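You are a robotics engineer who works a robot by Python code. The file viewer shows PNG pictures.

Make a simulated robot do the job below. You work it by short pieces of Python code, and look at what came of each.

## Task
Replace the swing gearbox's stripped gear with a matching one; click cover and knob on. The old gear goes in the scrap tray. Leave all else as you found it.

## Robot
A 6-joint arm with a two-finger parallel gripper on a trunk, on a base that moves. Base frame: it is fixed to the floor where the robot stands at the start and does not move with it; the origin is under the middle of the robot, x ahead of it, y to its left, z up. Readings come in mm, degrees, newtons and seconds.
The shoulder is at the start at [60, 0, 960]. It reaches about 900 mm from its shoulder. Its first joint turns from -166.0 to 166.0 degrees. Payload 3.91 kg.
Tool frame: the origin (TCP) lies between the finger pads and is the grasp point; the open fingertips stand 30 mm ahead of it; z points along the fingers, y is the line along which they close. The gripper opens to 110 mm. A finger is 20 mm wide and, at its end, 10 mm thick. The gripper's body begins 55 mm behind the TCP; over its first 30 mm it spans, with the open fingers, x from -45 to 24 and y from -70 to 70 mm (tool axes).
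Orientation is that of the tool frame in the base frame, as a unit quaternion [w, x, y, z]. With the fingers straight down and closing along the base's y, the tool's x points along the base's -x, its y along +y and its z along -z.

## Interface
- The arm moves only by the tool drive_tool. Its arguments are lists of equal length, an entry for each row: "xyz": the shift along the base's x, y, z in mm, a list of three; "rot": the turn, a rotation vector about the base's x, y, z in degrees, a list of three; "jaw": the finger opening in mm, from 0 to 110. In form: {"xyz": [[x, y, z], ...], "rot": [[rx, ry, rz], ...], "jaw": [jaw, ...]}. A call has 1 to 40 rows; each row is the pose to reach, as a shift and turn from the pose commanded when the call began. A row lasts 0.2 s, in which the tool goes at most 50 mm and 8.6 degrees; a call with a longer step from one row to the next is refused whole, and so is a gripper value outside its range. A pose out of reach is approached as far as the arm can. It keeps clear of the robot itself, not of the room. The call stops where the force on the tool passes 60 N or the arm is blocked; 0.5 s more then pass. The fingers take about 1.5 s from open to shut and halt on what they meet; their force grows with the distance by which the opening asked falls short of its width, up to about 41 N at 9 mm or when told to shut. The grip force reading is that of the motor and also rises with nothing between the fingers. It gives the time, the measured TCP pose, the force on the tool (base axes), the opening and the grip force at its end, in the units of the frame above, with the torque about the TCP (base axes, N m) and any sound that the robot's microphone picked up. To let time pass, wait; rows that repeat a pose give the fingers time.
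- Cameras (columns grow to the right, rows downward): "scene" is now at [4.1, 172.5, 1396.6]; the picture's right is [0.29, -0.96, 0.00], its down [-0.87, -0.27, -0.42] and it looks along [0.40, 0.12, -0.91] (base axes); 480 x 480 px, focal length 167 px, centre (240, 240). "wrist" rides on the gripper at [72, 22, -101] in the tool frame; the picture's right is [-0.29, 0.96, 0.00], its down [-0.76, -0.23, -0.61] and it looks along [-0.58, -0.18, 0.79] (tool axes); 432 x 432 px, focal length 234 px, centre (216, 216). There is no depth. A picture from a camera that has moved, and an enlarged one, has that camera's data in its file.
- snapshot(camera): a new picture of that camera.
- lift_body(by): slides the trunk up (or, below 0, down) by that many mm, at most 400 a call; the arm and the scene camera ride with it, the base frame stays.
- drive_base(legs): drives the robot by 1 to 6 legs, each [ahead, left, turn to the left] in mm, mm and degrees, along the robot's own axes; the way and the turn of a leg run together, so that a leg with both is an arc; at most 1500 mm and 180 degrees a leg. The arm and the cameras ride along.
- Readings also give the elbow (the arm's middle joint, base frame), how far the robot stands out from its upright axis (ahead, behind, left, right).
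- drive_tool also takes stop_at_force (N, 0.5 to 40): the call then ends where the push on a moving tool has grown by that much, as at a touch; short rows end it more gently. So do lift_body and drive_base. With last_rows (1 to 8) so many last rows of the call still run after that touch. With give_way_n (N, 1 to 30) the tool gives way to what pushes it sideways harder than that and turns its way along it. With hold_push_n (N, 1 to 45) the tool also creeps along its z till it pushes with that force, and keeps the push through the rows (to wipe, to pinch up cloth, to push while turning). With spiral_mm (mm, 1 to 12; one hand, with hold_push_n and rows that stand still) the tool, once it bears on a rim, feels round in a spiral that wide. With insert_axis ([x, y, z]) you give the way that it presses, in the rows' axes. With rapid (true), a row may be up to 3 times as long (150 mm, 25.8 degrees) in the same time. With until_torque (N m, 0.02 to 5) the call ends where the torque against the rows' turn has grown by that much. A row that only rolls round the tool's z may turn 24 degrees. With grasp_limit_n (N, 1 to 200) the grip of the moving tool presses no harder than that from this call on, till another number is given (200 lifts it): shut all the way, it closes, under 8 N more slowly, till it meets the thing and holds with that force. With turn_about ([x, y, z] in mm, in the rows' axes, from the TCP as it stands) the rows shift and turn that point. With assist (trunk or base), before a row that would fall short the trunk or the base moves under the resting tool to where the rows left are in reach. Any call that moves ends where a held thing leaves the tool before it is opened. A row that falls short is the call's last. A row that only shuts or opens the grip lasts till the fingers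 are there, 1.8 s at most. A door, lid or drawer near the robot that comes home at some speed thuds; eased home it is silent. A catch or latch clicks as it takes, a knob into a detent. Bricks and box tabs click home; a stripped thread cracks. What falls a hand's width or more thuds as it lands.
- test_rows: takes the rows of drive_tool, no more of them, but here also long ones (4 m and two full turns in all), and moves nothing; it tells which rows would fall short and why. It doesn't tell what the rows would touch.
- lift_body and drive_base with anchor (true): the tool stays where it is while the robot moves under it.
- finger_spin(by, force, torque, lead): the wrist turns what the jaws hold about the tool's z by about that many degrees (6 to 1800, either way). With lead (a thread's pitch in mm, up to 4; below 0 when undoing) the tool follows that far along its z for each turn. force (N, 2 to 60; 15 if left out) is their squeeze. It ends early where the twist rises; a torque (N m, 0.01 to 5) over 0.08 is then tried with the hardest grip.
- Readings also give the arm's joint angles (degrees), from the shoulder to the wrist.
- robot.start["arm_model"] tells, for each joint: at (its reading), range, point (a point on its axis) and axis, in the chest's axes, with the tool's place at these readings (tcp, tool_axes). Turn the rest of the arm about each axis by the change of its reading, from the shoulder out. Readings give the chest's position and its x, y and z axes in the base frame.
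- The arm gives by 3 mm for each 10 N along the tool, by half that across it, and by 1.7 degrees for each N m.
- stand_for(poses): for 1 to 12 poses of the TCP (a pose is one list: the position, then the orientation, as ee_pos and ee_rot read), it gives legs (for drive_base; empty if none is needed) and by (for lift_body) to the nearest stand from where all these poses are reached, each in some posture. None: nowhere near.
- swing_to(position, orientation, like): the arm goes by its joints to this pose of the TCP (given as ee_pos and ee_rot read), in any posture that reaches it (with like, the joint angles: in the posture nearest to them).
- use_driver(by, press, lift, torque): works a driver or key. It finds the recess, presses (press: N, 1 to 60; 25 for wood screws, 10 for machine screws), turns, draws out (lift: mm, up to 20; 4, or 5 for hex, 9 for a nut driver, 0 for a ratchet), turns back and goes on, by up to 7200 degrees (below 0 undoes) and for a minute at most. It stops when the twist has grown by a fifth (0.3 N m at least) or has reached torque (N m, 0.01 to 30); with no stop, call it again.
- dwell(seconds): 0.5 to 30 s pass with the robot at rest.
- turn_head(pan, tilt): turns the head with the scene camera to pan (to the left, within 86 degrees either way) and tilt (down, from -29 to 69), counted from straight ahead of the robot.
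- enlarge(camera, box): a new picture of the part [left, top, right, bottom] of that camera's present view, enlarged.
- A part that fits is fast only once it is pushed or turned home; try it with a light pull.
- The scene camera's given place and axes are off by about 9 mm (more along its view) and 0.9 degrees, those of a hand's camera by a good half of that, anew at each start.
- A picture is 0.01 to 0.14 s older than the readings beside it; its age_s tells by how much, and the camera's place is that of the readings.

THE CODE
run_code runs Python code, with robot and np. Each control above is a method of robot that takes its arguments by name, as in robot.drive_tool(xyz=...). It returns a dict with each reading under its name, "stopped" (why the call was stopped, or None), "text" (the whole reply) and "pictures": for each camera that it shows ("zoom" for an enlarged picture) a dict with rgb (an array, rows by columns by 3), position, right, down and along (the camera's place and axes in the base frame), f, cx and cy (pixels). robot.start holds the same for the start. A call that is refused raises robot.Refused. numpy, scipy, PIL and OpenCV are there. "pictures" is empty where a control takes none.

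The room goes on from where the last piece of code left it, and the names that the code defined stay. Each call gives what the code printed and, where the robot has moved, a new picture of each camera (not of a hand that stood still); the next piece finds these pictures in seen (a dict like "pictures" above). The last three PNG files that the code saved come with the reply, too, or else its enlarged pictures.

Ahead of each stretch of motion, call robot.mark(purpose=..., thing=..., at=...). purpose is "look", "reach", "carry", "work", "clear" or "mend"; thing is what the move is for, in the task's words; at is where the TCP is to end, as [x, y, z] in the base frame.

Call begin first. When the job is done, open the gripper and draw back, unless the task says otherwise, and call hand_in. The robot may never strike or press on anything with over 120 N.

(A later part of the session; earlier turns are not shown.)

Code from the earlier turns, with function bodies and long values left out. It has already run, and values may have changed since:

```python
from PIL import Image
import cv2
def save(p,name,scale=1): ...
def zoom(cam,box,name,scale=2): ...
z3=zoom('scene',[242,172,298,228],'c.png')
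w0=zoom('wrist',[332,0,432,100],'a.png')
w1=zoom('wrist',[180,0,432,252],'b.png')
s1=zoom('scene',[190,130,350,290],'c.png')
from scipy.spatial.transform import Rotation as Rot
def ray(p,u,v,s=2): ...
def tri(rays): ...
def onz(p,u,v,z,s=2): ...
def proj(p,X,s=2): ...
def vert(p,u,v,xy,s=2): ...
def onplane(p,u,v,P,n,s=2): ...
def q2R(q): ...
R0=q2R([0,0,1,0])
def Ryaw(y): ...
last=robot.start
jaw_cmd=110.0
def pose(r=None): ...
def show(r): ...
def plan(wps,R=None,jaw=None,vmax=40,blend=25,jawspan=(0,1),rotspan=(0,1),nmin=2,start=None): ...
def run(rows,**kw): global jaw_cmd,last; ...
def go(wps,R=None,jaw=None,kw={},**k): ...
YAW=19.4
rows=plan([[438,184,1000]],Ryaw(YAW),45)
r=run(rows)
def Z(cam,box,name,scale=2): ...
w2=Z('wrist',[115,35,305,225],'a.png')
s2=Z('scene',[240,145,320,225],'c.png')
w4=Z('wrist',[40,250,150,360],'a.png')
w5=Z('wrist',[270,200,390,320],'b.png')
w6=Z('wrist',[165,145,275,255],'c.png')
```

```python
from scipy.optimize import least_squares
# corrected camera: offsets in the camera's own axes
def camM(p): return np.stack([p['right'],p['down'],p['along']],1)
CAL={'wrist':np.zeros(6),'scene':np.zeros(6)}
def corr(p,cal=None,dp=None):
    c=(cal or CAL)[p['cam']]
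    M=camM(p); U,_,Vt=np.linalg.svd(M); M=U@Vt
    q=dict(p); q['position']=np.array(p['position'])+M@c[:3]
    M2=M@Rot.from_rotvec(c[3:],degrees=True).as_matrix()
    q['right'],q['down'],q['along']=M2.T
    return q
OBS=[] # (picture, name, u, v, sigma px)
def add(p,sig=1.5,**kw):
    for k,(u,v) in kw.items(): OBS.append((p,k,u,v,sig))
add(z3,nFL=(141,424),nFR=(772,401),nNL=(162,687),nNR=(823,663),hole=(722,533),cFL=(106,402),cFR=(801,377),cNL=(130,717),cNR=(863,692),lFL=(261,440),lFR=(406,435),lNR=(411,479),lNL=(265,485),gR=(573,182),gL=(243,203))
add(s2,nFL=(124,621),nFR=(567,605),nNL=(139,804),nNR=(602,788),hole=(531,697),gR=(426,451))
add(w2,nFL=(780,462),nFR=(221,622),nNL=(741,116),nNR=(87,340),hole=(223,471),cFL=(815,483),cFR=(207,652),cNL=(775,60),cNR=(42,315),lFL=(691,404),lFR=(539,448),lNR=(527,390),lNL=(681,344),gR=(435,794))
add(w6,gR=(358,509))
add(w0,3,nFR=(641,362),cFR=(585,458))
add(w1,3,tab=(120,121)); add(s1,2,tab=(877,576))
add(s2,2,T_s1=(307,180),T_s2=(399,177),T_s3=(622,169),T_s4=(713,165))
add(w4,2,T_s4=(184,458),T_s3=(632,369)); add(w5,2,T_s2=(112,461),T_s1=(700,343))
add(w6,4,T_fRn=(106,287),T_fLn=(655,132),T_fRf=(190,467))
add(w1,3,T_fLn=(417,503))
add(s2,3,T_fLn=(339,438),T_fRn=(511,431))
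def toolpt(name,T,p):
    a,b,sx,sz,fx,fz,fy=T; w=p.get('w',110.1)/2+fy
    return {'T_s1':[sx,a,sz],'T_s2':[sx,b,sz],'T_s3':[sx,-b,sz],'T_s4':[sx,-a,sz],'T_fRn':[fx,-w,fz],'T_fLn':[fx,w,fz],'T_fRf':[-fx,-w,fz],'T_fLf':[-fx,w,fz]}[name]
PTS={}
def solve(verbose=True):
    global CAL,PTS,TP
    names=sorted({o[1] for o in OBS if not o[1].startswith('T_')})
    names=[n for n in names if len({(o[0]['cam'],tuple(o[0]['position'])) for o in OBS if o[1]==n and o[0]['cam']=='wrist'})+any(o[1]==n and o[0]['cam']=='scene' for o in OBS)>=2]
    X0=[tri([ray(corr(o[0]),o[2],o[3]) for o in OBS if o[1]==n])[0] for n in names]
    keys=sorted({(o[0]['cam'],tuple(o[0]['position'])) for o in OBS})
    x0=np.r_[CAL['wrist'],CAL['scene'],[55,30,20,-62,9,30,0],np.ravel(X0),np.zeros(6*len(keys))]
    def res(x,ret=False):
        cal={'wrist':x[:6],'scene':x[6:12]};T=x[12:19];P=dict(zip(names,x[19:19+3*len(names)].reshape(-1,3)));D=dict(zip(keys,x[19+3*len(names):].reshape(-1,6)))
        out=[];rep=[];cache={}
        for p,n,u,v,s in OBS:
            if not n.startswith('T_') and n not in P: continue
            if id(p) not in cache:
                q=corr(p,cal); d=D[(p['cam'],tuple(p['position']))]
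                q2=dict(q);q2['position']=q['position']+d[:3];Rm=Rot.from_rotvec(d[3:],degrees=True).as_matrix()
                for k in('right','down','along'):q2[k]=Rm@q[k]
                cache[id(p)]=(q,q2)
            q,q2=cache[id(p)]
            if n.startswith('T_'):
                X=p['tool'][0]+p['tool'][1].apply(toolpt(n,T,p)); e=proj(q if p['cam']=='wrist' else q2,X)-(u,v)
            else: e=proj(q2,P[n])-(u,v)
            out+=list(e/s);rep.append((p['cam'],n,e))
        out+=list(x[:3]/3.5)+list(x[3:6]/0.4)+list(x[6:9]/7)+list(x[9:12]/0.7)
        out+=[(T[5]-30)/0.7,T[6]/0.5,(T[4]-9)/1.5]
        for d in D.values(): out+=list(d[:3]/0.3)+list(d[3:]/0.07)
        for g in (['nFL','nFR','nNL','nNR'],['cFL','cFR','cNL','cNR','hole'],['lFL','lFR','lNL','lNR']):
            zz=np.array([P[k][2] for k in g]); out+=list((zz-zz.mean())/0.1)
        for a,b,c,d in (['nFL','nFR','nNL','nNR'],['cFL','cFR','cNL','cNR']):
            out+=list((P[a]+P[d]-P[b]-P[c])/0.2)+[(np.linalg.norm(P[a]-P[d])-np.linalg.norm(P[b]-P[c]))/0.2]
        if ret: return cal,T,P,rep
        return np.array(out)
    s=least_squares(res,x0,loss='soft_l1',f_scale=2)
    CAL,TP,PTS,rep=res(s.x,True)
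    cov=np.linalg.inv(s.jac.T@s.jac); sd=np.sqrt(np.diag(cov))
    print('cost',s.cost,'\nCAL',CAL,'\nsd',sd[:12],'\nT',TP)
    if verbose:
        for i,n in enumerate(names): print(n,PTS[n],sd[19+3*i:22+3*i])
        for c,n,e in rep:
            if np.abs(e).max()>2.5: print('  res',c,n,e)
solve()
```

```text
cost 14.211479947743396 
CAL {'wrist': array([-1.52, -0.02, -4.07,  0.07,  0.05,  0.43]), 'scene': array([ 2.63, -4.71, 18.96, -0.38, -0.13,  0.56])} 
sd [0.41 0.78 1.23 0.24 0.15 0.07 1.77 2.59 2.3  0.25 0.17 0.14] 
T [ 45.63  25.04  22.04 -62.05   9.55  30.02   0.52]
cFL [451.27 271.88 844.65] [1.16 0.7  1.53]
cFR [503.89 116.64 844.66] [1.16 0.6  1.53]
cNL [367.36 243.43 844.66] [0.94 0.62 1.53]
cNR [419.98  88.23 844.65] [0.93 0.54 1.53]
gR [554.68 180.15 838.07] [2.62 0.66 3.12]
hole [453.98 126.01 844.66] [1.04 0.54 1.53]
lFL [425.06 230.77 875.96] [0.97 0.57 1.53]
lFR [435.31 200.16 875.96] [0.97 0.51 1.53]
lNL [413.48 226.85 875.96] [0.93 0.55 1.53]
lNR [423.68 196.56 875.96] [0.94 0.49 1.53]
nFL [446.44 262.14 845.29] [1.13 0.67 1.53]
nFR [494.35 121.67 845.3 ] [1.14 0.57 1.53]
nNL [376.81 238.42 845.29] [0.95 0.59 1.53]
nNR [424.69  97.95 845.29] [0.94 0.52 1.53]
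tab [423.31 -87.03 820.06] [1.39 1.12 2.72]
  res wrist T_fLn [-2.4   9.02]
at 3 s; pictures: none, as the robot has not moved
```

```python
def frame():
    global O,EX,EY,YAW
    P=PTS; ey=(P['nFL']+P['nNL']-P['nFR']-P['nNR']); ey[2]=0; EY=ey/np.linalg.norm(ey); EX=np.cross(EY,[0,0,1])
    O=(P['nFL']+P['nNL']+P['nFR']+P['nNR'])/4; O[2]=0; YAW=np.degrees(np.arctan2(EX[1],EX[0])); print('O',O,'yaw',YAW)
frame()
def W(a,b,z): return O+EX*a+EY*b+np.array([0,0,z])
def L(X): d=np.array(X)-O; return np.array([d@EX,d@EY,X[2]])
for k in PTS: print(k,L(PTS[k]))
def circ(C,r,n=72,R=None):
    t=np.linspace(0,2*np.pi,n+1); c=np.stack([np.cos(t),np.sin(t),0*t],1)*r
    if R is not None: c=R.apply(c)
    return C+c
def draw(p,curves,name,gain=1.0,scale=2,crop=None):
    im=Image.fromarray(p['rgb']).resize((p['rgb'].shape[1]*scale,p['rgb'].shape[0]*scale),Image.LANCZOS)
    a=np.array(im).astype(float)
    if gain!=1: a=255*(a/255)**(1/gain)
    a=np.ascontiguousarray(a.clip(0,255).astype(np.uint8)); q=corr(p)
    cols=[(255,0,0),(0,255,0),(255,255,0),(255,0,255),(0,255,255)]
    for i,c in enumerate(curves):
        uv=np.array([proj(q,x,scale) for x in np.atleast_2d(c)])-0.5
        if len(uv)==1: cv2.circle(a,tuple(int(round(t*16)) for t in uv[0]),40,cols[i%5],1,cv2.LINE_AA,4)
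        else: cv2.polylines(a,[np.round(uv*16).astype(np.int32)],False,cols[i%5],1,cv2.LINE_AA,4)
    if crop: a=a[crop[1]:crop[3],crop[0]:crop[2]]
    Image.fromarray(a).save(name)
def fitcirc(obs,x0,fix={}):
    """obs: list of (pic, [(u,v)...]) points on a level circle; x=(a,b,z,r) in block frame"""
    free=[i for i in range(4) if i not in fix]
    def full(x):
        y=np.array(x0,float); y[free]=x
        for k,v in fix.items(): y[k]=v
        return y
    def res(x):
        a,b,z,r=full(x); C=W(a,b,z)
        return np.concatenate([[np.linalg.norm(onz(corr(p),u,v,z)-C)-r for u,v in pts] for p,pts in obs])
    s=least_squares(res,np.array(x0,float)[free]); print('circle',full(s.x),'rms',np.sqrt(np.mean(s.fun**2))); return full(s.x)
print('knob top',L(tri([ray(corr(z3),509,332),ray(corr(w2),464,510)])[0]))
print('boss',L(onplane(corr(z3),483,450,O,EX)))
w7=Z('wrist',[175,70,285,180],'a.png')
s3=Z('scene',[252,182,284,214],'b.png')
draw(w7,[],'a.png',1.6);draw(s3,[],'b.png',1.6)
```

```text
O [435.57 180.04   0.  ] yaw 18.827888890907555
cFL [ 44.49  81.86 844.65]
cFR [ 44.2  -82.06 844.66]
cNL [-44.1   82.01 844.66]
cNR [-44.39 -81.87 844.65]
gR [112.77 -38.34 838.07]
hole [ -0.02 -57.08 844.66]
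lFL [  6.42  51.4  875.96]
lFR [  6.25  19.12 875.96]
lNL [ -5.8   51.43 875.96]
lNR [ -5.93  19.47 875.96]
nFL [ 36.78  74.19 845.29]
nFR [ 36.79 -74.22 845.3 ]
nNL [-36.78  74.22 845.29]
nNR [-36.79 -74.19 845.29]
tab [ -97.79 -248.83  820.06]
knob top [ -0.31   3.91 915.97]
boss [  0.     3.29 877.77]
at 3 s; pictures: a.png, b.png
```

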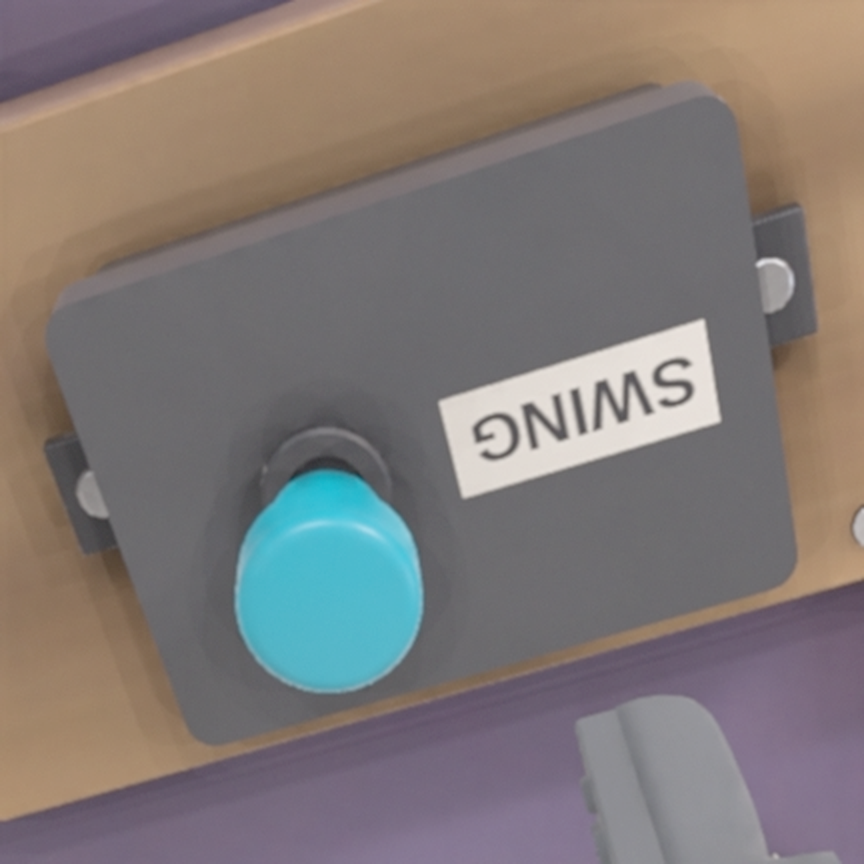

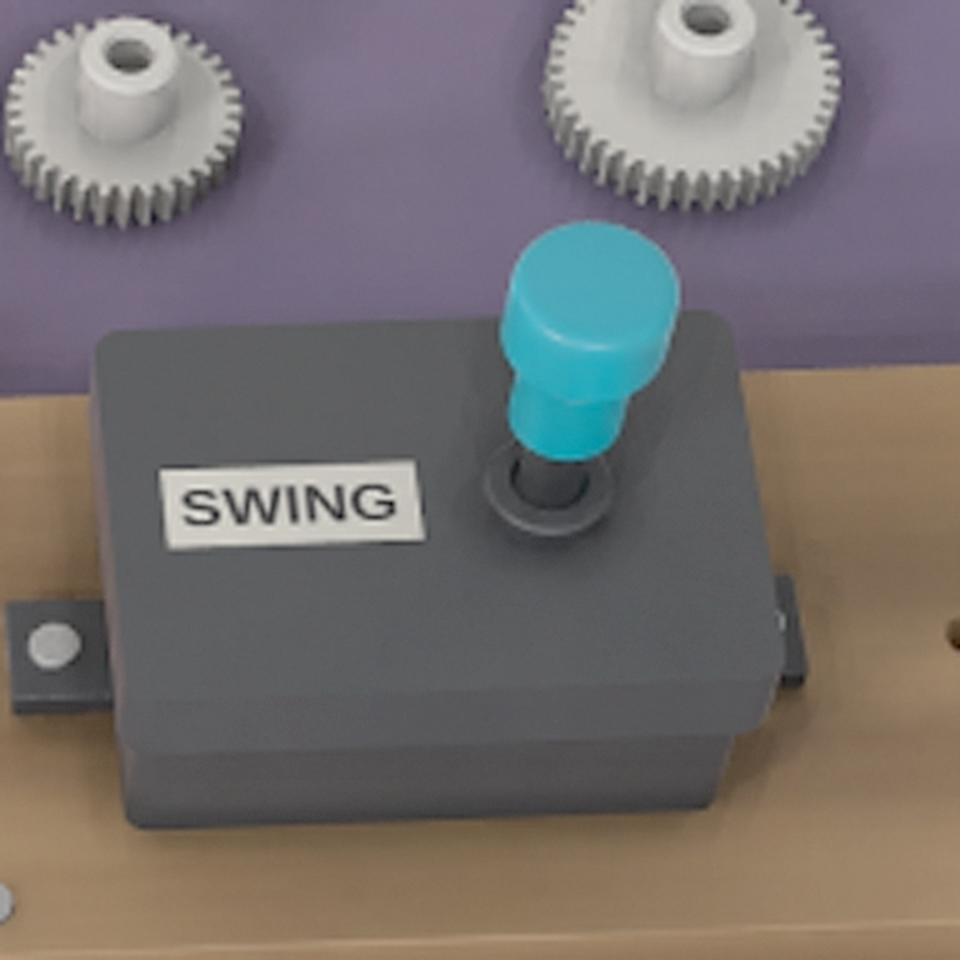

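```python
zc=875.8
for nm,uv in dict(left1=(739,140),left2=(797,550),right1=(52,345),right2=(185,715),far1=(230,743),far2=(770,590),near1=(90,299),near2=(690,98)).items(): print(nm,L(onz(corr(w7),*uv,zc)))
print('skirt bottom',L(onplane(corr(s3),400,745,W(-30,0,0),EX)),'top',L(onplane(corr(s3),400,688,W(-30,0,0),EX)))
fitcirc([(w7,[(236,600),(262,662),(329,692),(396,664),(423,600)]),(s3,[(595,222),(530,245),(660,247),(680,290),(510,285)])],[0,3.5,915,10])
fitcirc([(w7,[(262,478),(283,441),(325,426),(370,442),(390,478)]),(s3,[(484,485),(505,517),(550,528),(595,513),(613,485)])],[0,3.5,878,7])
print('knob bottom front',L(onplane(corr(s3),563,461,W(-6.5,0,0),EX)),'head bottom',L(onplane(corr(s3),584,401,W(-10,0,0),EX)))
print('block bottom',L(onplane(corr(z3),480,767,W(-44.2,0,0),EX)))
for nm,(u,v) in dict(tNL=(128,470),tNR=(310,465),boardL=(172,277),boardR=(730,257),tabNL=(75,610),tabNR=(877,576),tabFL=(108,52)).items(): print(nm,L(onz(corr(s1),u,v,819.5)))
draw(w7,[circ(W(0,3.7,915),10),circ(W(0,3.7,877.8),7.5)],'a.png',1.6)
```

```text
left1 [-23.25  58.09 875.8 ]
left2 [ 24.48  58.   875.8 ]
right1 [-25.12 -22.61 875.8 ]
right2 [ 23.22 -22.94 875.8 ]
far1 [ 28.75 -18.48 875.8 ]
far2 [ 28.64  54.01 875.8 ]
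near1 [-28.54 -16.52 875.8 ]
near2 [-28.85  53.58 875.8 ]
skirt bottom [-30.    23.56 866.42] top [-30.    25.13 878.18]
circle [ -0.27   3.71 914.73   9.95] rms 0.11594800507367496
circle [ -0.6    3.88 880.31   7.98] rms 0.22166559731746643
knob bottom front [ -6.5    4.44 890.86] head bottom [-10.     4.84 906.2 ]
block bottom [-44.2   -0.26 819.04]
tNL [  5.83 233.46 819.5 ]
tNR [  4.54 109.96 819.5 ]
boardL [179.51 206.1  819.5 ]
boardR [ 180.52 -215.44  819.5 ]
tabNL [-99.92 263.57 819.5 ]
tabNR [ -97.13 -249.1   819.5 ]
tabFL [440.53 264.76 819.5 ]
at 3 s; pictures: a.png
```

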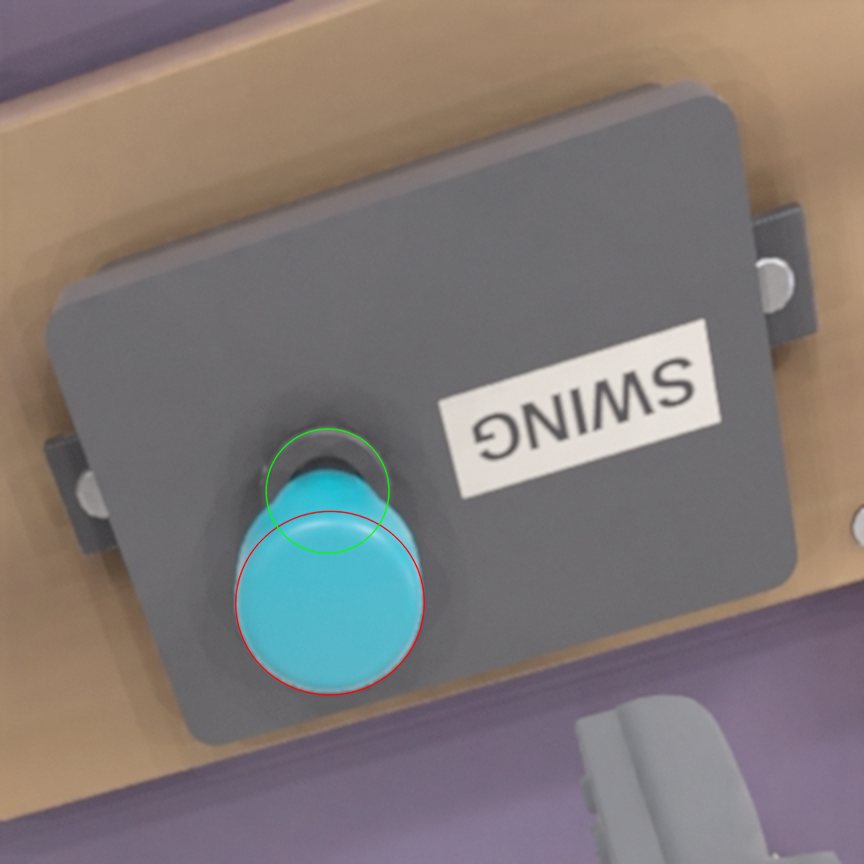

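```python
RY=Ryaw(YAW)
KN=W(0,3.7,929)
robot.mark(purpose='reach',thing='knob',at=KN.tolist())
r=go([KN+[0,0,35],KN],RY,32,vmax=25)
print(L(pose()[0]))
w8=Z('wrist',[130,90,310,270],'a.png')
s4=Z('scene',[242,164,302,224],'b.png')
```

```text
t 5.1 pos [432.7 182.8 928.1] yaw/pitch/roll [19.   -0.09  0.13] F [0.3, 0.6, -0.4] T [0.02, 0.0, -0.02] w 31.4 gf 0.0 stopped None
   | joints allow a turn about the tool's z of: [160.0, -180.0]
[ -1.83   3.53 928.1 ]
at 5 s; pictures: scene, wrist, a.png, b.png
```

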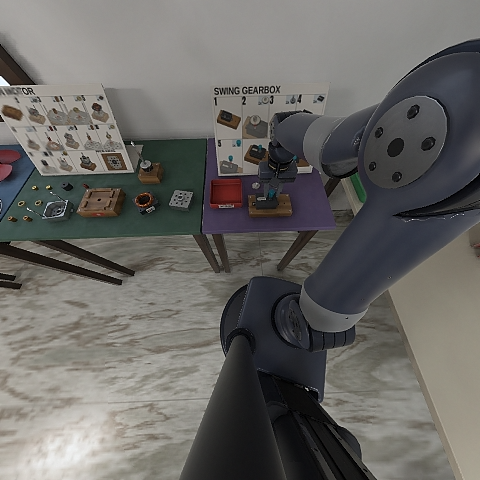

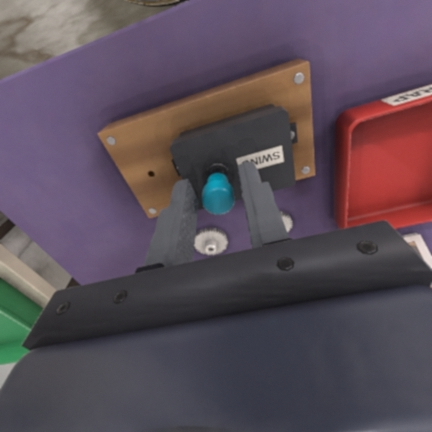

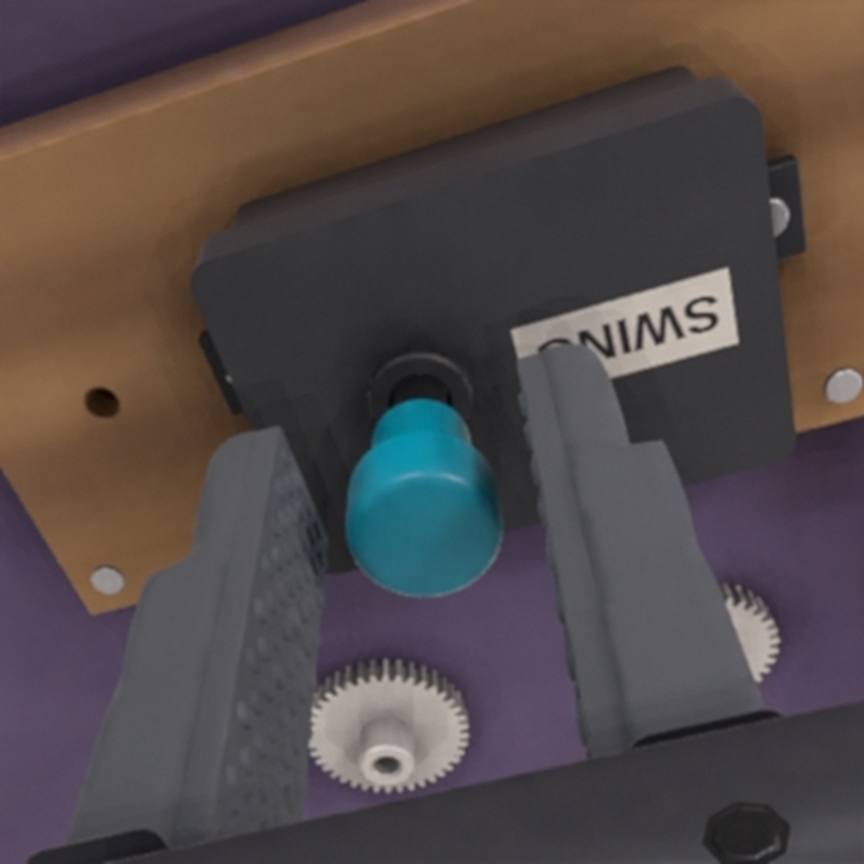

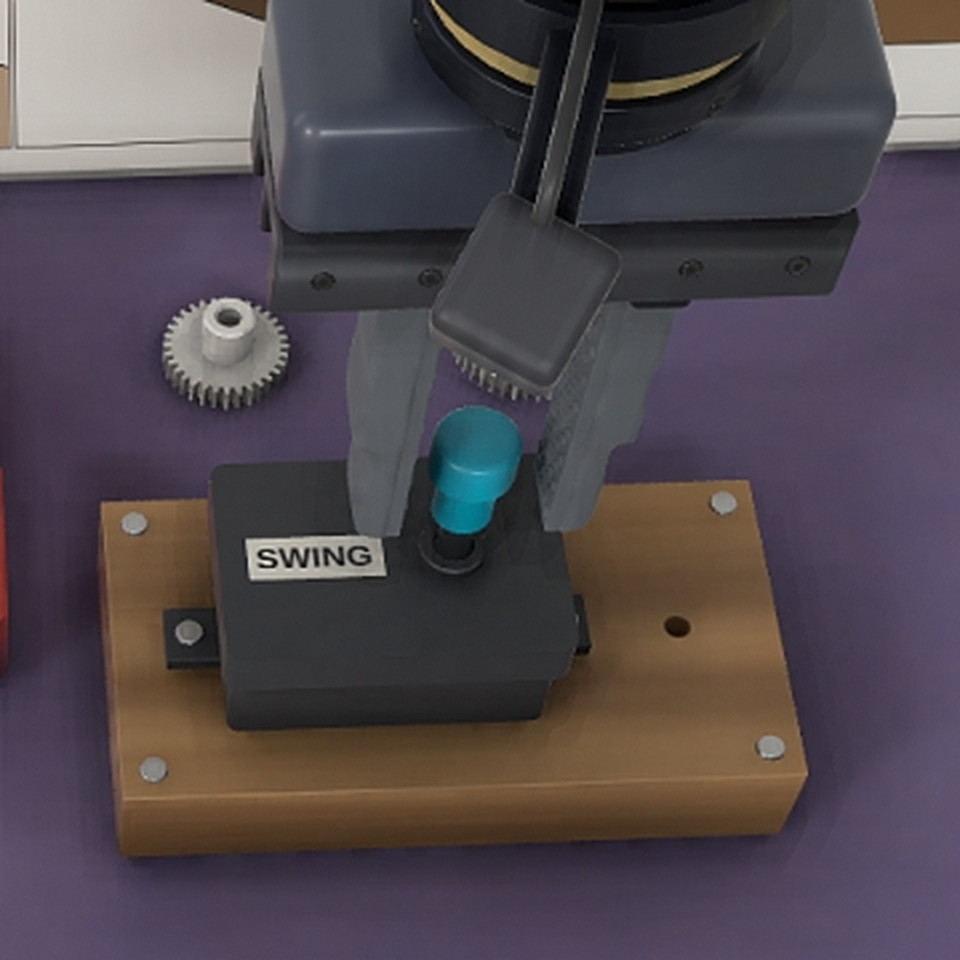

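```python
w9=Z('wrist',[90,40,330,280],'a.png')
def refine(p,X,rad,dark=False,s=2):
    """centroid of a bright (nail) or dark (hole) blob near the predicted place"""
    q=corr(p); u,v=proj(q,X,1); rp=rad*q['f']/((X-q['position'])@q['along'])
    img=p['rgb'].astype(float); g=img[:,:,2] if not dark else -img[:,:,0]
    k=int(rp*2+3); x0,y0=int(u)-k,int(v)-k
    if x0<0 or y0<0 or x0+2*k+1>g.shape[1] or y0+2*k+1>g.shape[0]: return None
    sub=cv2.resize(g[y0:y0+2*k+1,x0:x0+2*k+1],None,fx=4,fy=4,interpolation=cv2.INTER_CUBIC)
    c=sub.shape[0]//2; inner=np.median(sub[c-4:c+5,c-4:c+5]); bg=np.median(sub)
    m=(sub>(inner+bg)/2).astype(np.uint8); n,lab,st,cen=cv2.connectedComponentsWithStats(m); l=lab[c,c]
    if l==0: return None
    area=st[l,4]/16/(np.pi*rp*rp)
    if not 0.4<area<1.4: return None
    return (np.array([x0,y0])+(cen[l]+0.5)/4)*s
def autoadd(p,names=('nFL','nFR','nNL','nNR','hole'),sig=1.0,do=True):
    for n in names:
        uv=refine(p,PTS[n],3.0,n=='hole')
        if uv is None: print(n,'not found'); continue
        print(n,uv,'pred diff',uv-proj(corr(p),PTS[n]))
        if do: OBS.append((p,n,uv[0],uv[1],sig))
autoadd(w9); autoadd(s4)
add(w8,lFL=(739,344),lNL=(729,268),lNR=(511,329),gR=(387,765),nFL=(844,385),nFR=(107,580),hole=(102,402))
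add(w8,3,T_fRn=(278,426),T_fLn=(519,360))
add(s4,2,T_s1=(322,281),T_s2=(430,278),T_s3=(690,269),T_s4=(797,266))
add(s4,3,T_fLn=(400,534),T_fRn=(547,529))
solve();frame()
print(L(pose()[0]))
fitcirc([(w8,[(347,520),(372,575),(425,597),(480,573),(502,525)]),(w7,[(236,600),(262,662),(329,692),(396,664),(423,600)]),(s3,[(595,222),(530,245),(660,247),(680,290),(510,285)])],[0,3.5,915,10])
```

```text
nFL [777.88 469.38] pred diff [ 4.19 -4.14]
nFR [224.76 615.73] pred diff [ 5.17 -4.05]
nNL [752.94 137.57] pred diff [ 6.76 -3.83]
nNR [ 75.77 362.02] pred diff [ 6.42 -4.5 ]
hole [220.92 482.33] pred diff [ 5.7  -4.12]
nFL [133.82 523.42] pred diff [-0.04 -0.32]
nFR [723.99 502.82] pred diff [ 1.16 -0.25]
nNL [152.98 769.73] pred diff [-0.78  0.31]
nNR [771.17 746.88] pred diff [ 0.31 -0.33]
hole [677.12 626.9 ] pred diff [0.8 0.5]
cost 35.31242365961063 
CAL {'wrist': array([-1.77, -0.15, -5.28, -0.11,  0.07,  0.43]), 'scene': array([ 4.29, -4.82, 16.97, -0.42, -0.32,  0.54])} 
sd [0.33 0.64 1.1  0.17 0.13 0.06 1.53 2.11 1.91 0.19 0.14 0.12] 
T [ 45.61  25.03  22.83 -63.11   9.76  30.05   0.77]
cFL [451.15 272.44 844.74] [0.89 0.52 1.26]
cFR [503.94 116.84 844.74] [0.88 0.48 1.26]
cNL [366.99 243.86 844.75] [0.72 0.46 1.26]
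cNR [419.77  88.33 844.73] [0.71 0.44 1.26]
gR [556.53 180.55 836.15] [1.86 0.5  2.28]
hole [453.8  126.16 844.74] [0.77 0.38 1.26]
lFL [424.62 231.08 876.53] [0.76 0.41 1.29]
lFR [434.93 200.42 876.53] [0.79 0.39 1.29]
lNL [413.07 227.19 876.53] [0.73 0.4  1.29]
lNR [423.22 196.89 876.54] [0.74 0.34 1.29]
nFL [446.29 262.62 845.39] [0.83 0.47 1.23]
nFR [494.3  121.83 845.41] [0.84 0.43 1.23]
nNL [376.5  238.89 845.41] [0.7  0.41 1.23]
nNR [424.49  98.08 845.41] [0.69 0.4  1.23]
tab [423.36 -87.28 819.59] [1.16 1.06 2.52]
  res wrist T_fRn [ 0.04 -5.25]
  res wrist T_fLn [ 2.5  -5.78]
  res wrist T_fLn [-2.24  7.62]
  res wrist T_fRn [-6.88  7.49]
  res wrist T_fLn [-10.56   6.23]
O [435.39 180.35   0.  ] yaw 18.824116173289365
[ -1.76   3.18 928.1 ]
circle [  0.14   3.65 914.11   9.94] rms 0.6369110360646694
at 5 s; pictures: a.png
```

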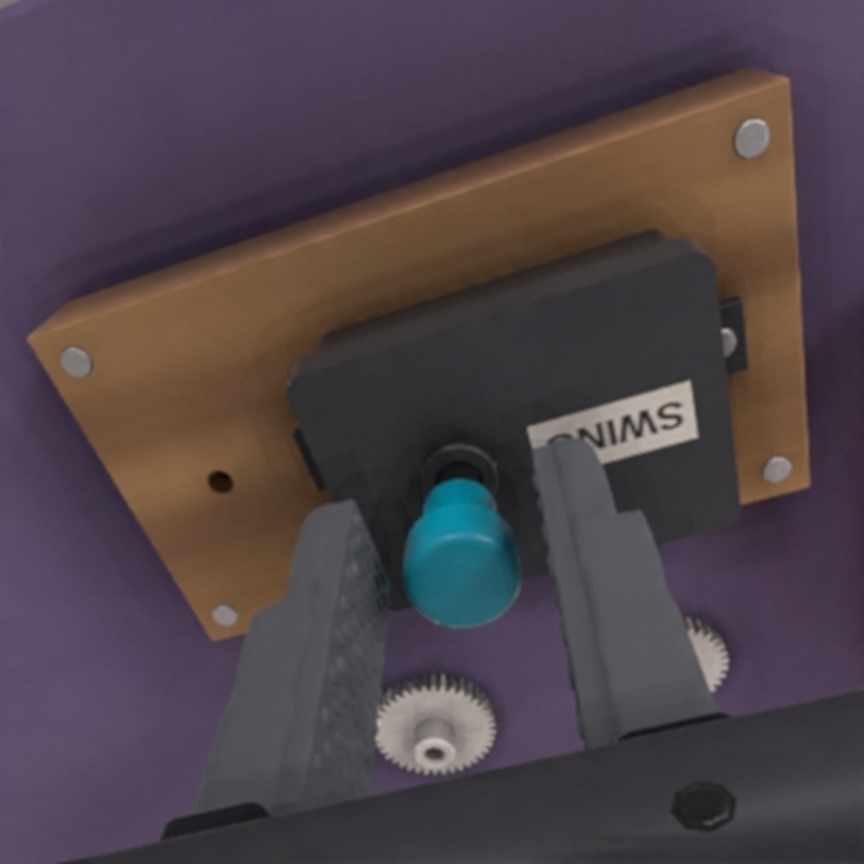

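```python
for p in (w0,w2,w8):
    t,R=p['tool']; print(R.inv().apply(p['position']-t), R.inv().apply(p['along'])*1000, R.inv().apply(p['right'])*1000)
def full(p,u,v,s=2): return np.array([216+(u/s-p['cx'])/p['f']*234.4,216+(v/s-p['cy'])/p['f']*234.4])
print(full(w1,417,503),full(w6,655,132),full(w8,519,360)); print(full(w6,106,287),full(w8,278,426)); print(full(w5,112,461),full(w8,747,832))
print(last['text'])
r=robot.snapshot(camera='wrist'); print(r['text'], {k:v for k,v in r['pictures']['wrist'].items() if k!='rgb'})
```

```text
[  72.2   23.4 -100.4] [-581.9 -177.3  793.7] [-290.9  956.7    0.4]
[  71.22   21.91 -100.72] [-585.32 -174.59  791.83] [-287.83  957.73   -1.68]
[  71.35   23.86 -100.03] [-581.83 -178.05  793.55] [-291.3   956.58    1.14]
[301.64 146.7 ] [248.39 161.81] [238.13 164.99]
[178.49 181.55] [187.91 178.75]
[285.56 264.03] [285.63 263.34]
time_s: 5.1
ee_pos: [432.7, 182.8, 928.1]
ee_rot: [0.001, -0.165, 0.986, 0.001]
wrist_force: [0.3, 0.6, -0.4]
ft_torque: [0.02, 0.0, -0.02]
grip_width: 31.4
gripper_force: 0.0
joint angles: [-26.1, 24.4, 0.0, 90.9, 0.1, 64.6, 7.1]
elbow: [172.6, 57.9, 1303.5]
joints allow a turn about the tool's z of: [160.0, -180.0]
trunk travel left (down, up): [-400.0, 190.0]
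robot x, y, heading: [-3.1, -1.0, -0.0]
stands out: [486.0, 296.0, 296.0, 296.0]
chest position: [0.3, 0.6, 959.8]
chest axes: [[1.0, 0.0, -0.0005], [0.0, 1.0, -0.0009], [0.0005, 0.0009, 1.0]]
head pan, tilt: [17.0, 64.9]
taken {'position': array([ 357.3,  181.9, 1028. ]), 'right': array([-0.04,  1.  ,  0.  ]), 'down': array([0.79, 0.03, 0.61]), 'along': array([ 0.61,  0.02, -0.79]), 'f': 234.4, 'cx': 216.0, 'cy': 216.0, 'age_s': 0.03}
at 5 s; pictures: none, as the robot has not moved
```

```python
Cn=np.array([71.6,23.0,-100.4]); 
Mn=np.mean([p['tool'][1].inv().as_matrix()@camM(p) for p in (w0,w2,w8)],0); U,_,Vt=np.linalg.svd(Mn); Mn=U@Vt
SP=np.array(s2['position'],float); SM=camM(s2); U,_,Vt=np.linalg.svd(SM); SM=U@Vt
DEL={}   # per stop: tool correction (6) and scene correction (6)
def key(p): return tuple(np.round(p['tool'][0],1))
def toolof(p,D=None):
    d=(DEL if D is None else D).get(key(p),np.zeros(12))
    return p['tool'][0]+d[:3], Rot.from_rotvec(d[3:6],degrees=True)*p['tool'][1]
def corr(p,cal=None,D=None):
    c=(cal or CAL)[p['cam']]; q=dict(p)
    d=(DEL if D is None else D).get(key(p),np.zeros(12))
    if p['cam']=='wrist':
        t,R=toolof(p,D); Rm=R.as_matrix(); q['position']=t+Rm@(Cn+Mn@c[:3]); M=Rm@Mn@Rot.from_rotvec(c[3:],degrees=True).as_matrix()
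    else:
        q['position']=SP+SM@c[:3]+d[6:9]; M=Rot.from_rotvec(d[9:12],degrees=True).as_matrix()@SM@Rot.from_rotvec(c[3:],degrees=True).as_matrix()
    q['right'],q['down'],q['along']=M.T
    return q
def solve(verbose=True,st=0.4,sr=0.15):
    global CAL,PTS,TP,DEL
    names=sorted({o[1] for o in OBS if not o[1].startswith('T_')})
    names=[n for n in names if len({key(o[0]) for o in OBS if o[1]==n and o[0]['cam']=='wrist'})+any(o[1]==n and o[0]['cam']=='scene' for o in OBS)>=2]
    X0=[PTS[n] if n in PTS else tri([ray(corr(o[0]),o[2],o[3]) for o in OBS if o[1]==n])[0] for n in names]
    keys=list(dict.fromkeys(key(o[0]) for o in OBS))
    x0=np.r_[CAL['wrist'],CAL['scene'],TP,np.ravel(X0),np.ravel([DEL.get(k,np.zeros(12)) for k in keys])]
    groups={}
    for o in OBS:
        if o[1].startswith('T_') or o[1] in names: groups.setdefault(id(o[0]),[]).append(o)
    def res(x,ret=False):
        cal={'wrist':x[:6],'scene':x[6:12]};T=x[12:19];P=dict(zip(names,x[19:19+3*len(names)].reshape(-1,3)));D=dict(zip(keys,x[19+3*len(names):].reshape(-1,12)))
        out=[];rep=[]
        for g in groups.values():
            p=g[0][0]; q=corr(p,cal,D); t,R=toolof(p,D); Rm=R.as_matrix()
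            for _,n,u,v,s in g:
                X=t+Rm@np.array(toolpt(n,T,p)) if n.startswith('T_') else P[n]
                e=proj(q,X)-(u,v); out+=list(e/s);rep.append((p['cam'],key(p),n,e))
        out+=list(x[:3]/3.5)+list(x[3:6]/0.4)+list(x[6:9]/[6,6,10])+list(x[9:12]/0.7)
        out+=[(T[5]-30)/0.7,T[6]/0.5,(T[4]-9.5)/1.0]
        for d in D.values(): out+=list(d[:3]/st)+list(d[3:6]/sr)+list(d[6:9]/0.2)+list(d[9:]/0.03)
        for g in (['nFL','nFR','nNL','nNR'],['cFL','cFR','cNL','cNR','hole'],['lFL','lFR','lNL','lNR']):
            zz=np.array([P[k][2] for k in g]); out+=list((zz-zz.mean())/0.1)
        for a,b,c,d in (['nFL','nFR','nNL','nNR'],['cFL','cFR','cNL','cNR']):
            out+=list((P[a]+P[d]-P[b]-P[c])/0.2)+[(np.linalg.norm(P[a]-P[d])-np.linalg.norm(P[b]-P[c]))/0.2]
        if ret: return cal,T,P,D,rep
        return np.array(out)
    s=least_squares(res,x0,loss='soft_l1',f_scale=2,max_nfev=25)
    CAL,TP,PTS,D,rep=res(s.x,True); DEL.update(D)
    cov=np.linalg.inv(s.jac.T@s.jac); sd=np.sqrt(np.diag(cov))
    print('cost',s.cost,'\nCAL',CAL,'\nsd',sd[:12],'\nT',TP)
    frame()
    if verbose:
        for i,n in enumerate(names): print(n,L(PTS[n]),sd[19+3*i:22+3*i])
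        for k in keys: print(np.array(k),D[k][:6])
        for c,k,n,e in rep:
            if np.abs(e).max()>2.5: print('  res',c,np.array(k),n,e)
solve()
print(L(toolof(w8)[0]))
fitcirc([(w8,[(347,520),(372,575),(425,597),(480,573),(502,525)]),(w7,[(236,600),(262,662),(329,692),(396,664),(423,600)]),(s3,[(595,222),(530,245),(660,247),(680,290),(510,285)])],[0,3.5,915,10])
```

```text
cost 14.281847246257225 
CAL {'wrist': array([-2.74,  0.61, -5.22, -0.09,  0.3 ,  0.36]), 'scene': array([ 4.21, -3.4 , 16.49, -0.32, -0.29,  0.44])} 
sd [0.35 0.68 1.1  0.19 0.13 0.07 1.68 2.16 2.5  0.19 0.14 0.14] 
T [ 45.9   25.18  22.55 -62.79   9.56  30.11   0.72]
O [435.62 180.38   0.  ] yaw 18.954018906551745
cFL [ 44.73  82.19 844.59] [0.87 0.64 1.29]
cFR [ 44.46 -82.37 844.6 ] [0.88 0.56 1.29]
cNL [-44.31  82.32 844.6 ] [0.73 0.59 1.29]
cNR [-44.57 -82.18 844.59] [0.71 0.55 1.29]
gR [114.1  -38.73 837.08] [1.96 0.57 2.36]
hole [ -0.05 -57.38 844.6 ] [0.75 0.47 1.29]
lFL [  6.42  51.54 876.05] [0.72 0.5  1.3 ]
lFR [  6.22  19.14 876.05] [0.75 0.46 1.3 ]
lNL [ -5.83  51.57 876.04] [0.69 0.49 1.3 ]
lNR [ -6.01  19.46 876.05] [0.69 0.41 1.3 ]
nFL [ 36.96  74.5  845.29] [0.81 0.59 1.26]
nFR [ 36.96 -74.55 845.31] [0.83 0.52 1.26]
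nNL [-36.96  74.55 845.29] [0.7  0.54 1.26]
nNR [-36.96 -74.5  845.3 ] [0.68 0.52 1.26]
tab [ -97.51 -250.48  818.73] [1.23 1.18 2.62]
[ 499.6 -110.8 1077.8] [-0.12 -0.05 -0.09 -0.08  0.07  0.07]
[ 438.1  183.2 1000.8] [ 0.31  0.05  0.14  0.08 -0.08  0.07]
[432.7 182.8 928.1] [-0.21  0.01 -0.04 -0.03 -0.01 -0.05]
  res wrist [432.7 182.8 928.1] T_fLn [-2.61 -0.39]
[ -2.17   3.32 928.06]
circle [ -0.07   3.53 914.57   9.93] rms 0.20767696746498396
at 5 s; pictures: none, as the robot has not moved
```

```python
def rel(xyz,jaw=None,rot=None,**kw):
    xyz=np.atleast_2d(np.array(xyz,float)); n=len(xyz)
    j=jaw_cmd if jaw is None else jaw
    j=list(j) if hasattr(j,'__len__') else [float(j)]*n
    return run(dict(xyz=xyz.tolist(),rot=(np.zeros((n,3)) if rot is None else np.array(rot,float)).tolist(),jaw=[float(x) for x in j]),**kw)
def LV(a,b,z): return EX*a+EY*b+np.array([0,0,z])
d=LV(2.0,0.2,0.5)
r=rel([d*0.6,d,d],jaw=[27,22,0])
print(L(pose()[0]))
k_grip=pose(); kw1=Z('wrist',[150,130,290,270],'a.png'); kw1b=Z('wrist',[90,40,330,280],'b.png')
```

```text
t 6.1 pos [435.1 184.7 929. ] yaw/pitch/roll [19.  0. -0.] F [-0.4, 0.6, 0.1] T [0.01, 0.06, -0.02] w 17.4 gf 41.0 stopped None
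   | joints allow a turn about the tool's z of: [160.0, -180.0]
[  0.91   4.26 929.  ]
at 6 s; pictures: scene, wrist, a.png, b.png
```

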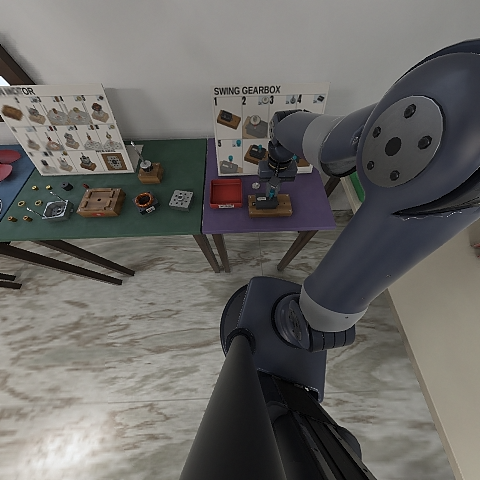

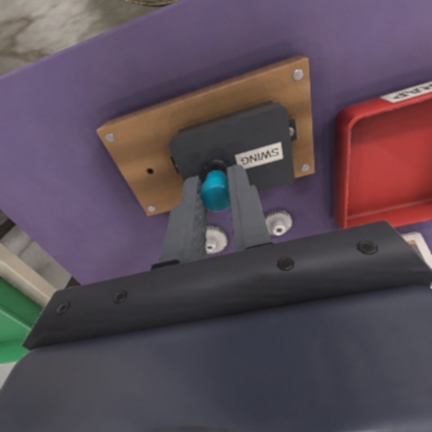

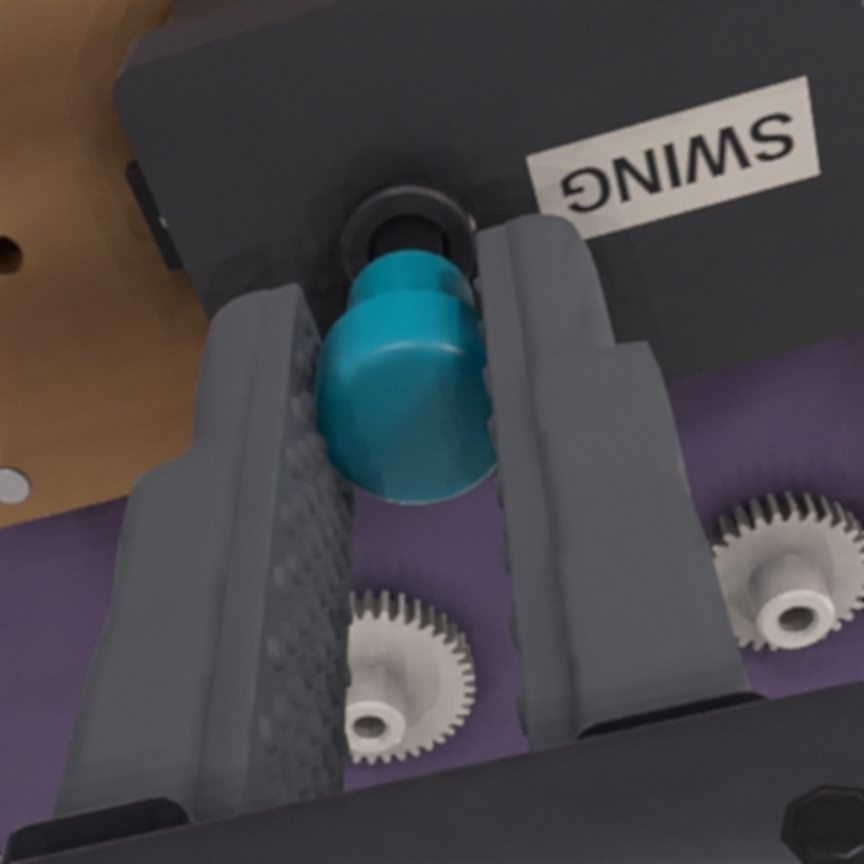

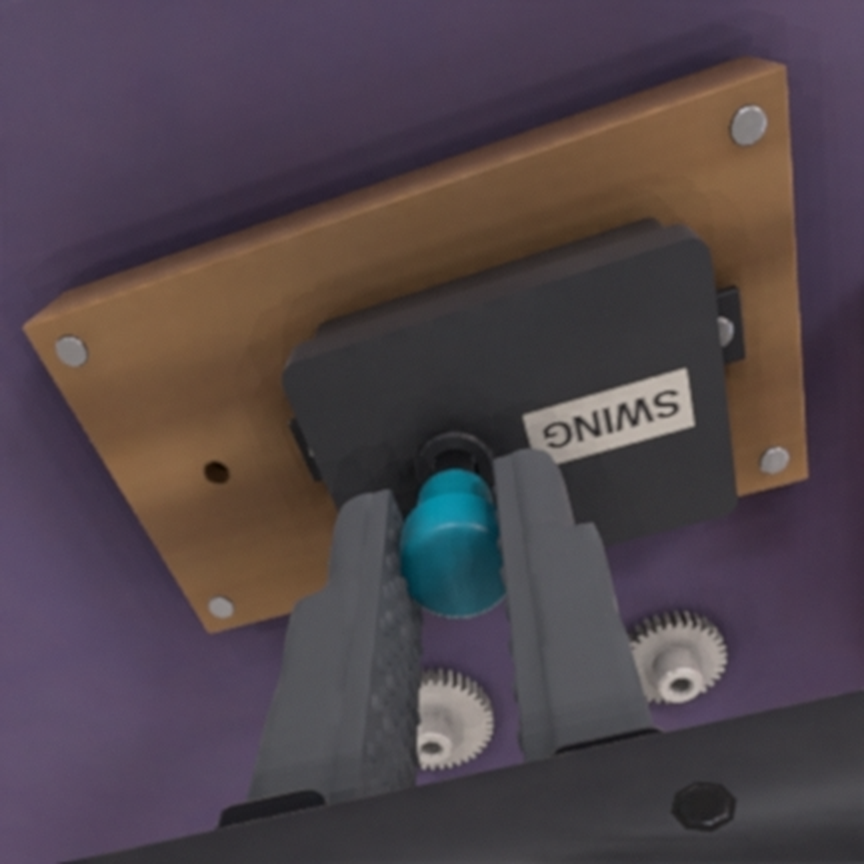

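```python
autoadd(kw1b); add(kw1,gL=(796,617),gR=(369,723),lFL=(820,174),lNL=(807,76),lNR=(527,157)); add(kw1,3,T_fRn=(298,284),T_fLn=(476,232))
solve(False); K_SEAT=toolof(kw1); print('knob seated tool',L(K_SEAT[0]),L(PTS['gL']),L(PTS['gR']))
robot.mark(purpose='work',thing='knob',at=(pose()[0]+[0,0,32]).tolist())
r=rel([[0,0,z] for z in (1.5,3.5,6,8.5,11,14,18,23,28,32)])
kw2=Z('wrist',[150,110,290,250],'a.png'); s5=Z('scene',[247,165,297,215],'b.png')
```

```text
nFL [775.62 460.26] pred diff [3.43 1.59]
nFR [221.   607.91] pred diff [3.58 2.16]
nNL not found
nNR [ 71.14 351.39] pred diff [4.2  2.73]
hole [217.07 472.79] pred diff [4.03 2.29]
cost 19.040057107386275 
CAL {'wrist': array([-2.81,  0.46, -5.53, -0.17,  0.32,  0.38]), 'scene': array([ 4.31, -3.19, 16.04, -0.29, -0.32,  0.43])} 
sd [0.34 0.66 1.05 0.18 0.13 0.07 1.64 2.1  2.39 0.18 0.13 0.13] 
T [ 45.93  25.2   22.77 -63.     9.59  30.11   0.82]
O [435.82 180.65   0.  ] yaw 18.976191386778037
knob seated tool [  0.15   3.69 928.96] [113.57  43.58 834.36] [115.24 -39.17 835.73]
t 8.5 pos [437.6 183.7 959.4] yaw/pitch/roll [19.   -0.09  0.13] F [-0.4, 0.8, 0.6] T [-0.01, 0.0, -0.03] w 17.3 gf 40.9 stopped None
   | joints allow a turn about the tool's z of: [160.0, -180.0]
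   | heard: pop
at 9 s; pictures: scene, wrist, a.png, b.png
```

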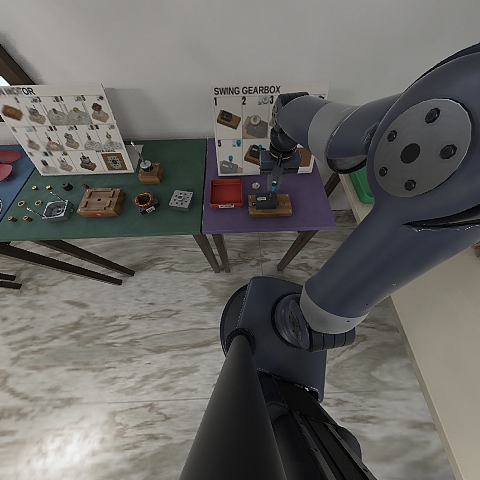

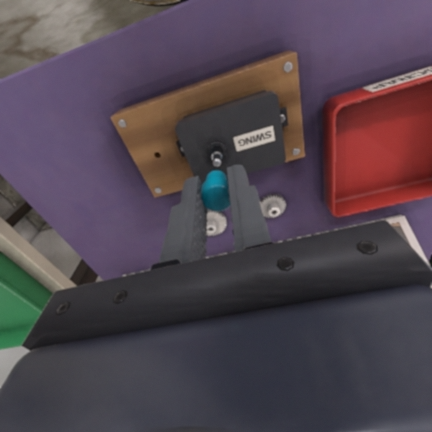

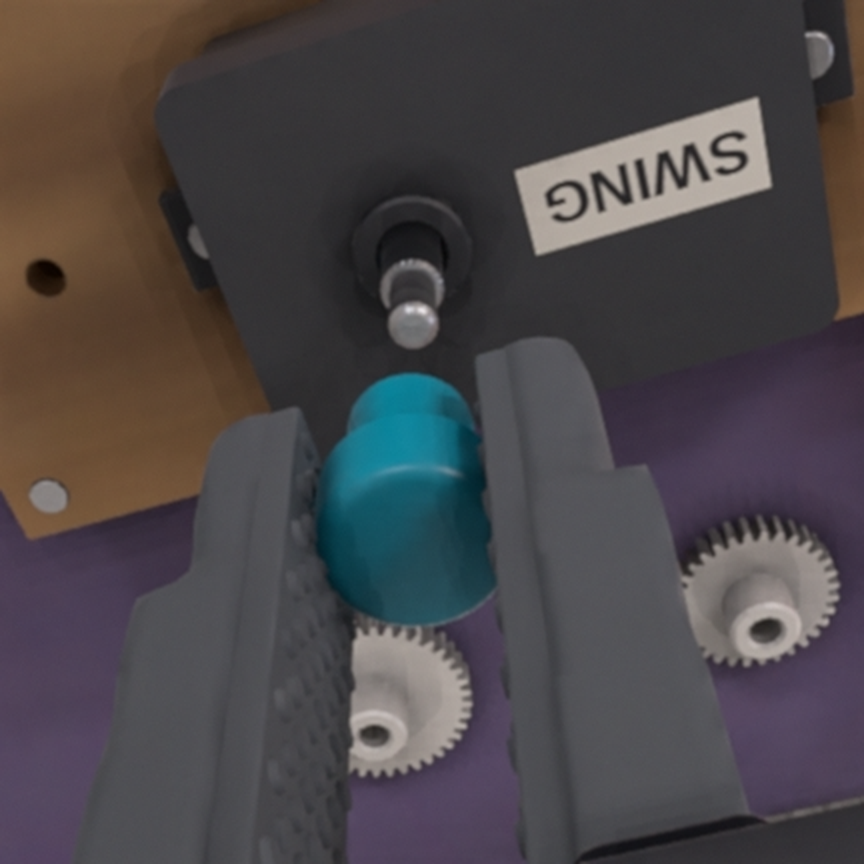

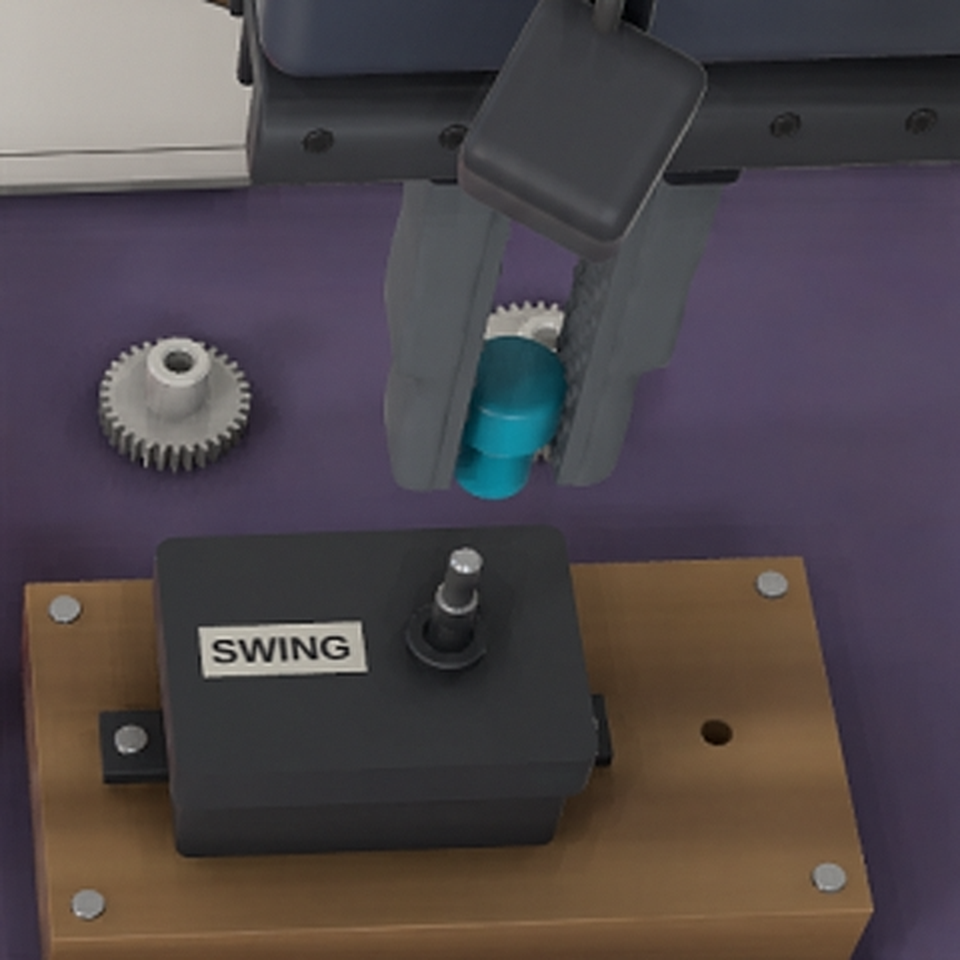

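```python
def pnp(p,extra=(),verbose=True,names=('nFL','nFR','nNL','nNR','hole'),keep=True):
    """refine this stop's tool pose from the block's nails in the wrist picture"""
    k=key(p)
    for it in range(2):
        ob=[]
        for n in names:
            uv=refine(p,PTS[n],3.0,n=='hole')
            if uv is not None: ob.append((p,n,uv[0],uv[1]))
        ob+=list(extra)
        def res(x):
            D={k:np.r_[x,np.zeros(6)]}
            return np.concatenate([(proj(corr(o[0],None,D),PTS[o[1]])-o[2:4])/0.7 for o in ob]+[x[:3]/0.5,x[3:]/0.12])
        s=least_squares(res,np.zeros(6),loss='soft_l1',f_scale=2); DEL[k]=np.r_[s.x,np.zeros(6)]
    if keep:
        for o in ob: OBS.append((*o,1.0))
    t,R=toolof(p)
    if verbose: print('pnp',[o[1] for o in ob],'delta',s.x,'maxres',np.abs(s.fun[:-6]).max()*0.7 if ob else None,'tool local',L(t),'ypr',(R*Ryaw(YAW).inv()).as_euler('zyx',degrees=True))
    return t,R
kw2b=Z('wrist',[90,30,330,270],'c.png'); pnp(kw2b)
print('shaft tip',L(tri([ray(corr(kw2),413,325),ray(corr(s5),465,561)])[0]),'shoulder',L(onplane(corr(s5),456,600,O,EX)))
RY=Ryaw(YAW)
KP=W(60,-125,857)
robot.mark(purpose='carry',thing='knob',at=KP.tolist())
r=go([W(60,-125,962),KP+[0,0,7]],RY,blend=60,vmax=40)
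r=rel([[0,0,-z] for z in np.arange(1.5,13,1.5)],stop_at_force=2.5)
print(L(pose()[0]))
kw3=Z('wrist',[150,130,290,270],'a.png'); s6=Z('scene',[275,165,325,215],'b.png')
```

```text
pnp ['nFL', 'nFR', 'nNR', 'hole'] delta [-0.92 -0.47  0.72 -0.06  0.06 -0.02] maxres 0.6140632667608088 tool local [  1.65   2.16 960.12] ypr [ 0.01 -0.03  0.08]
shaft tip [  0.22   3.15 900.22] shoulder [ -0.     3.19 889.23]
t 10.9 pos [530.8  79.5 865.2] yaw/pitch/roll [19.  0. -0.] F [-0.4, -0.1, 0.1] T [0.04, -0.04, 0.0] w 17.3 gf 40.8 stopped None
   | joints allow a turn about the tool's z of: [180.0, -160.0]
t 12.9 pos [529.9  83.  856.4] yaw/pitch/roll [19.  0. -0.] F [-0.5, 0.2, 0.2] T [-0.01, 0.0, 0.01] w 17.3 gf 40.9 stopped stopped in row 8: the force on the tool changed by as much as was asked; the commanded pose now lies on the row's line, as far along as the tool got
   | joints allow a turn about the tool's z of: [180.0, -160.0]
   | stopped in row 8: the force on the tool changed by as much as was asked; the commanded pose now lies on the row's line, as far along as the tool got
[  57.21 -122.93  856.4 ]
at 13 s; pictures: scene, wrist, c.png, a.png, b.png
```

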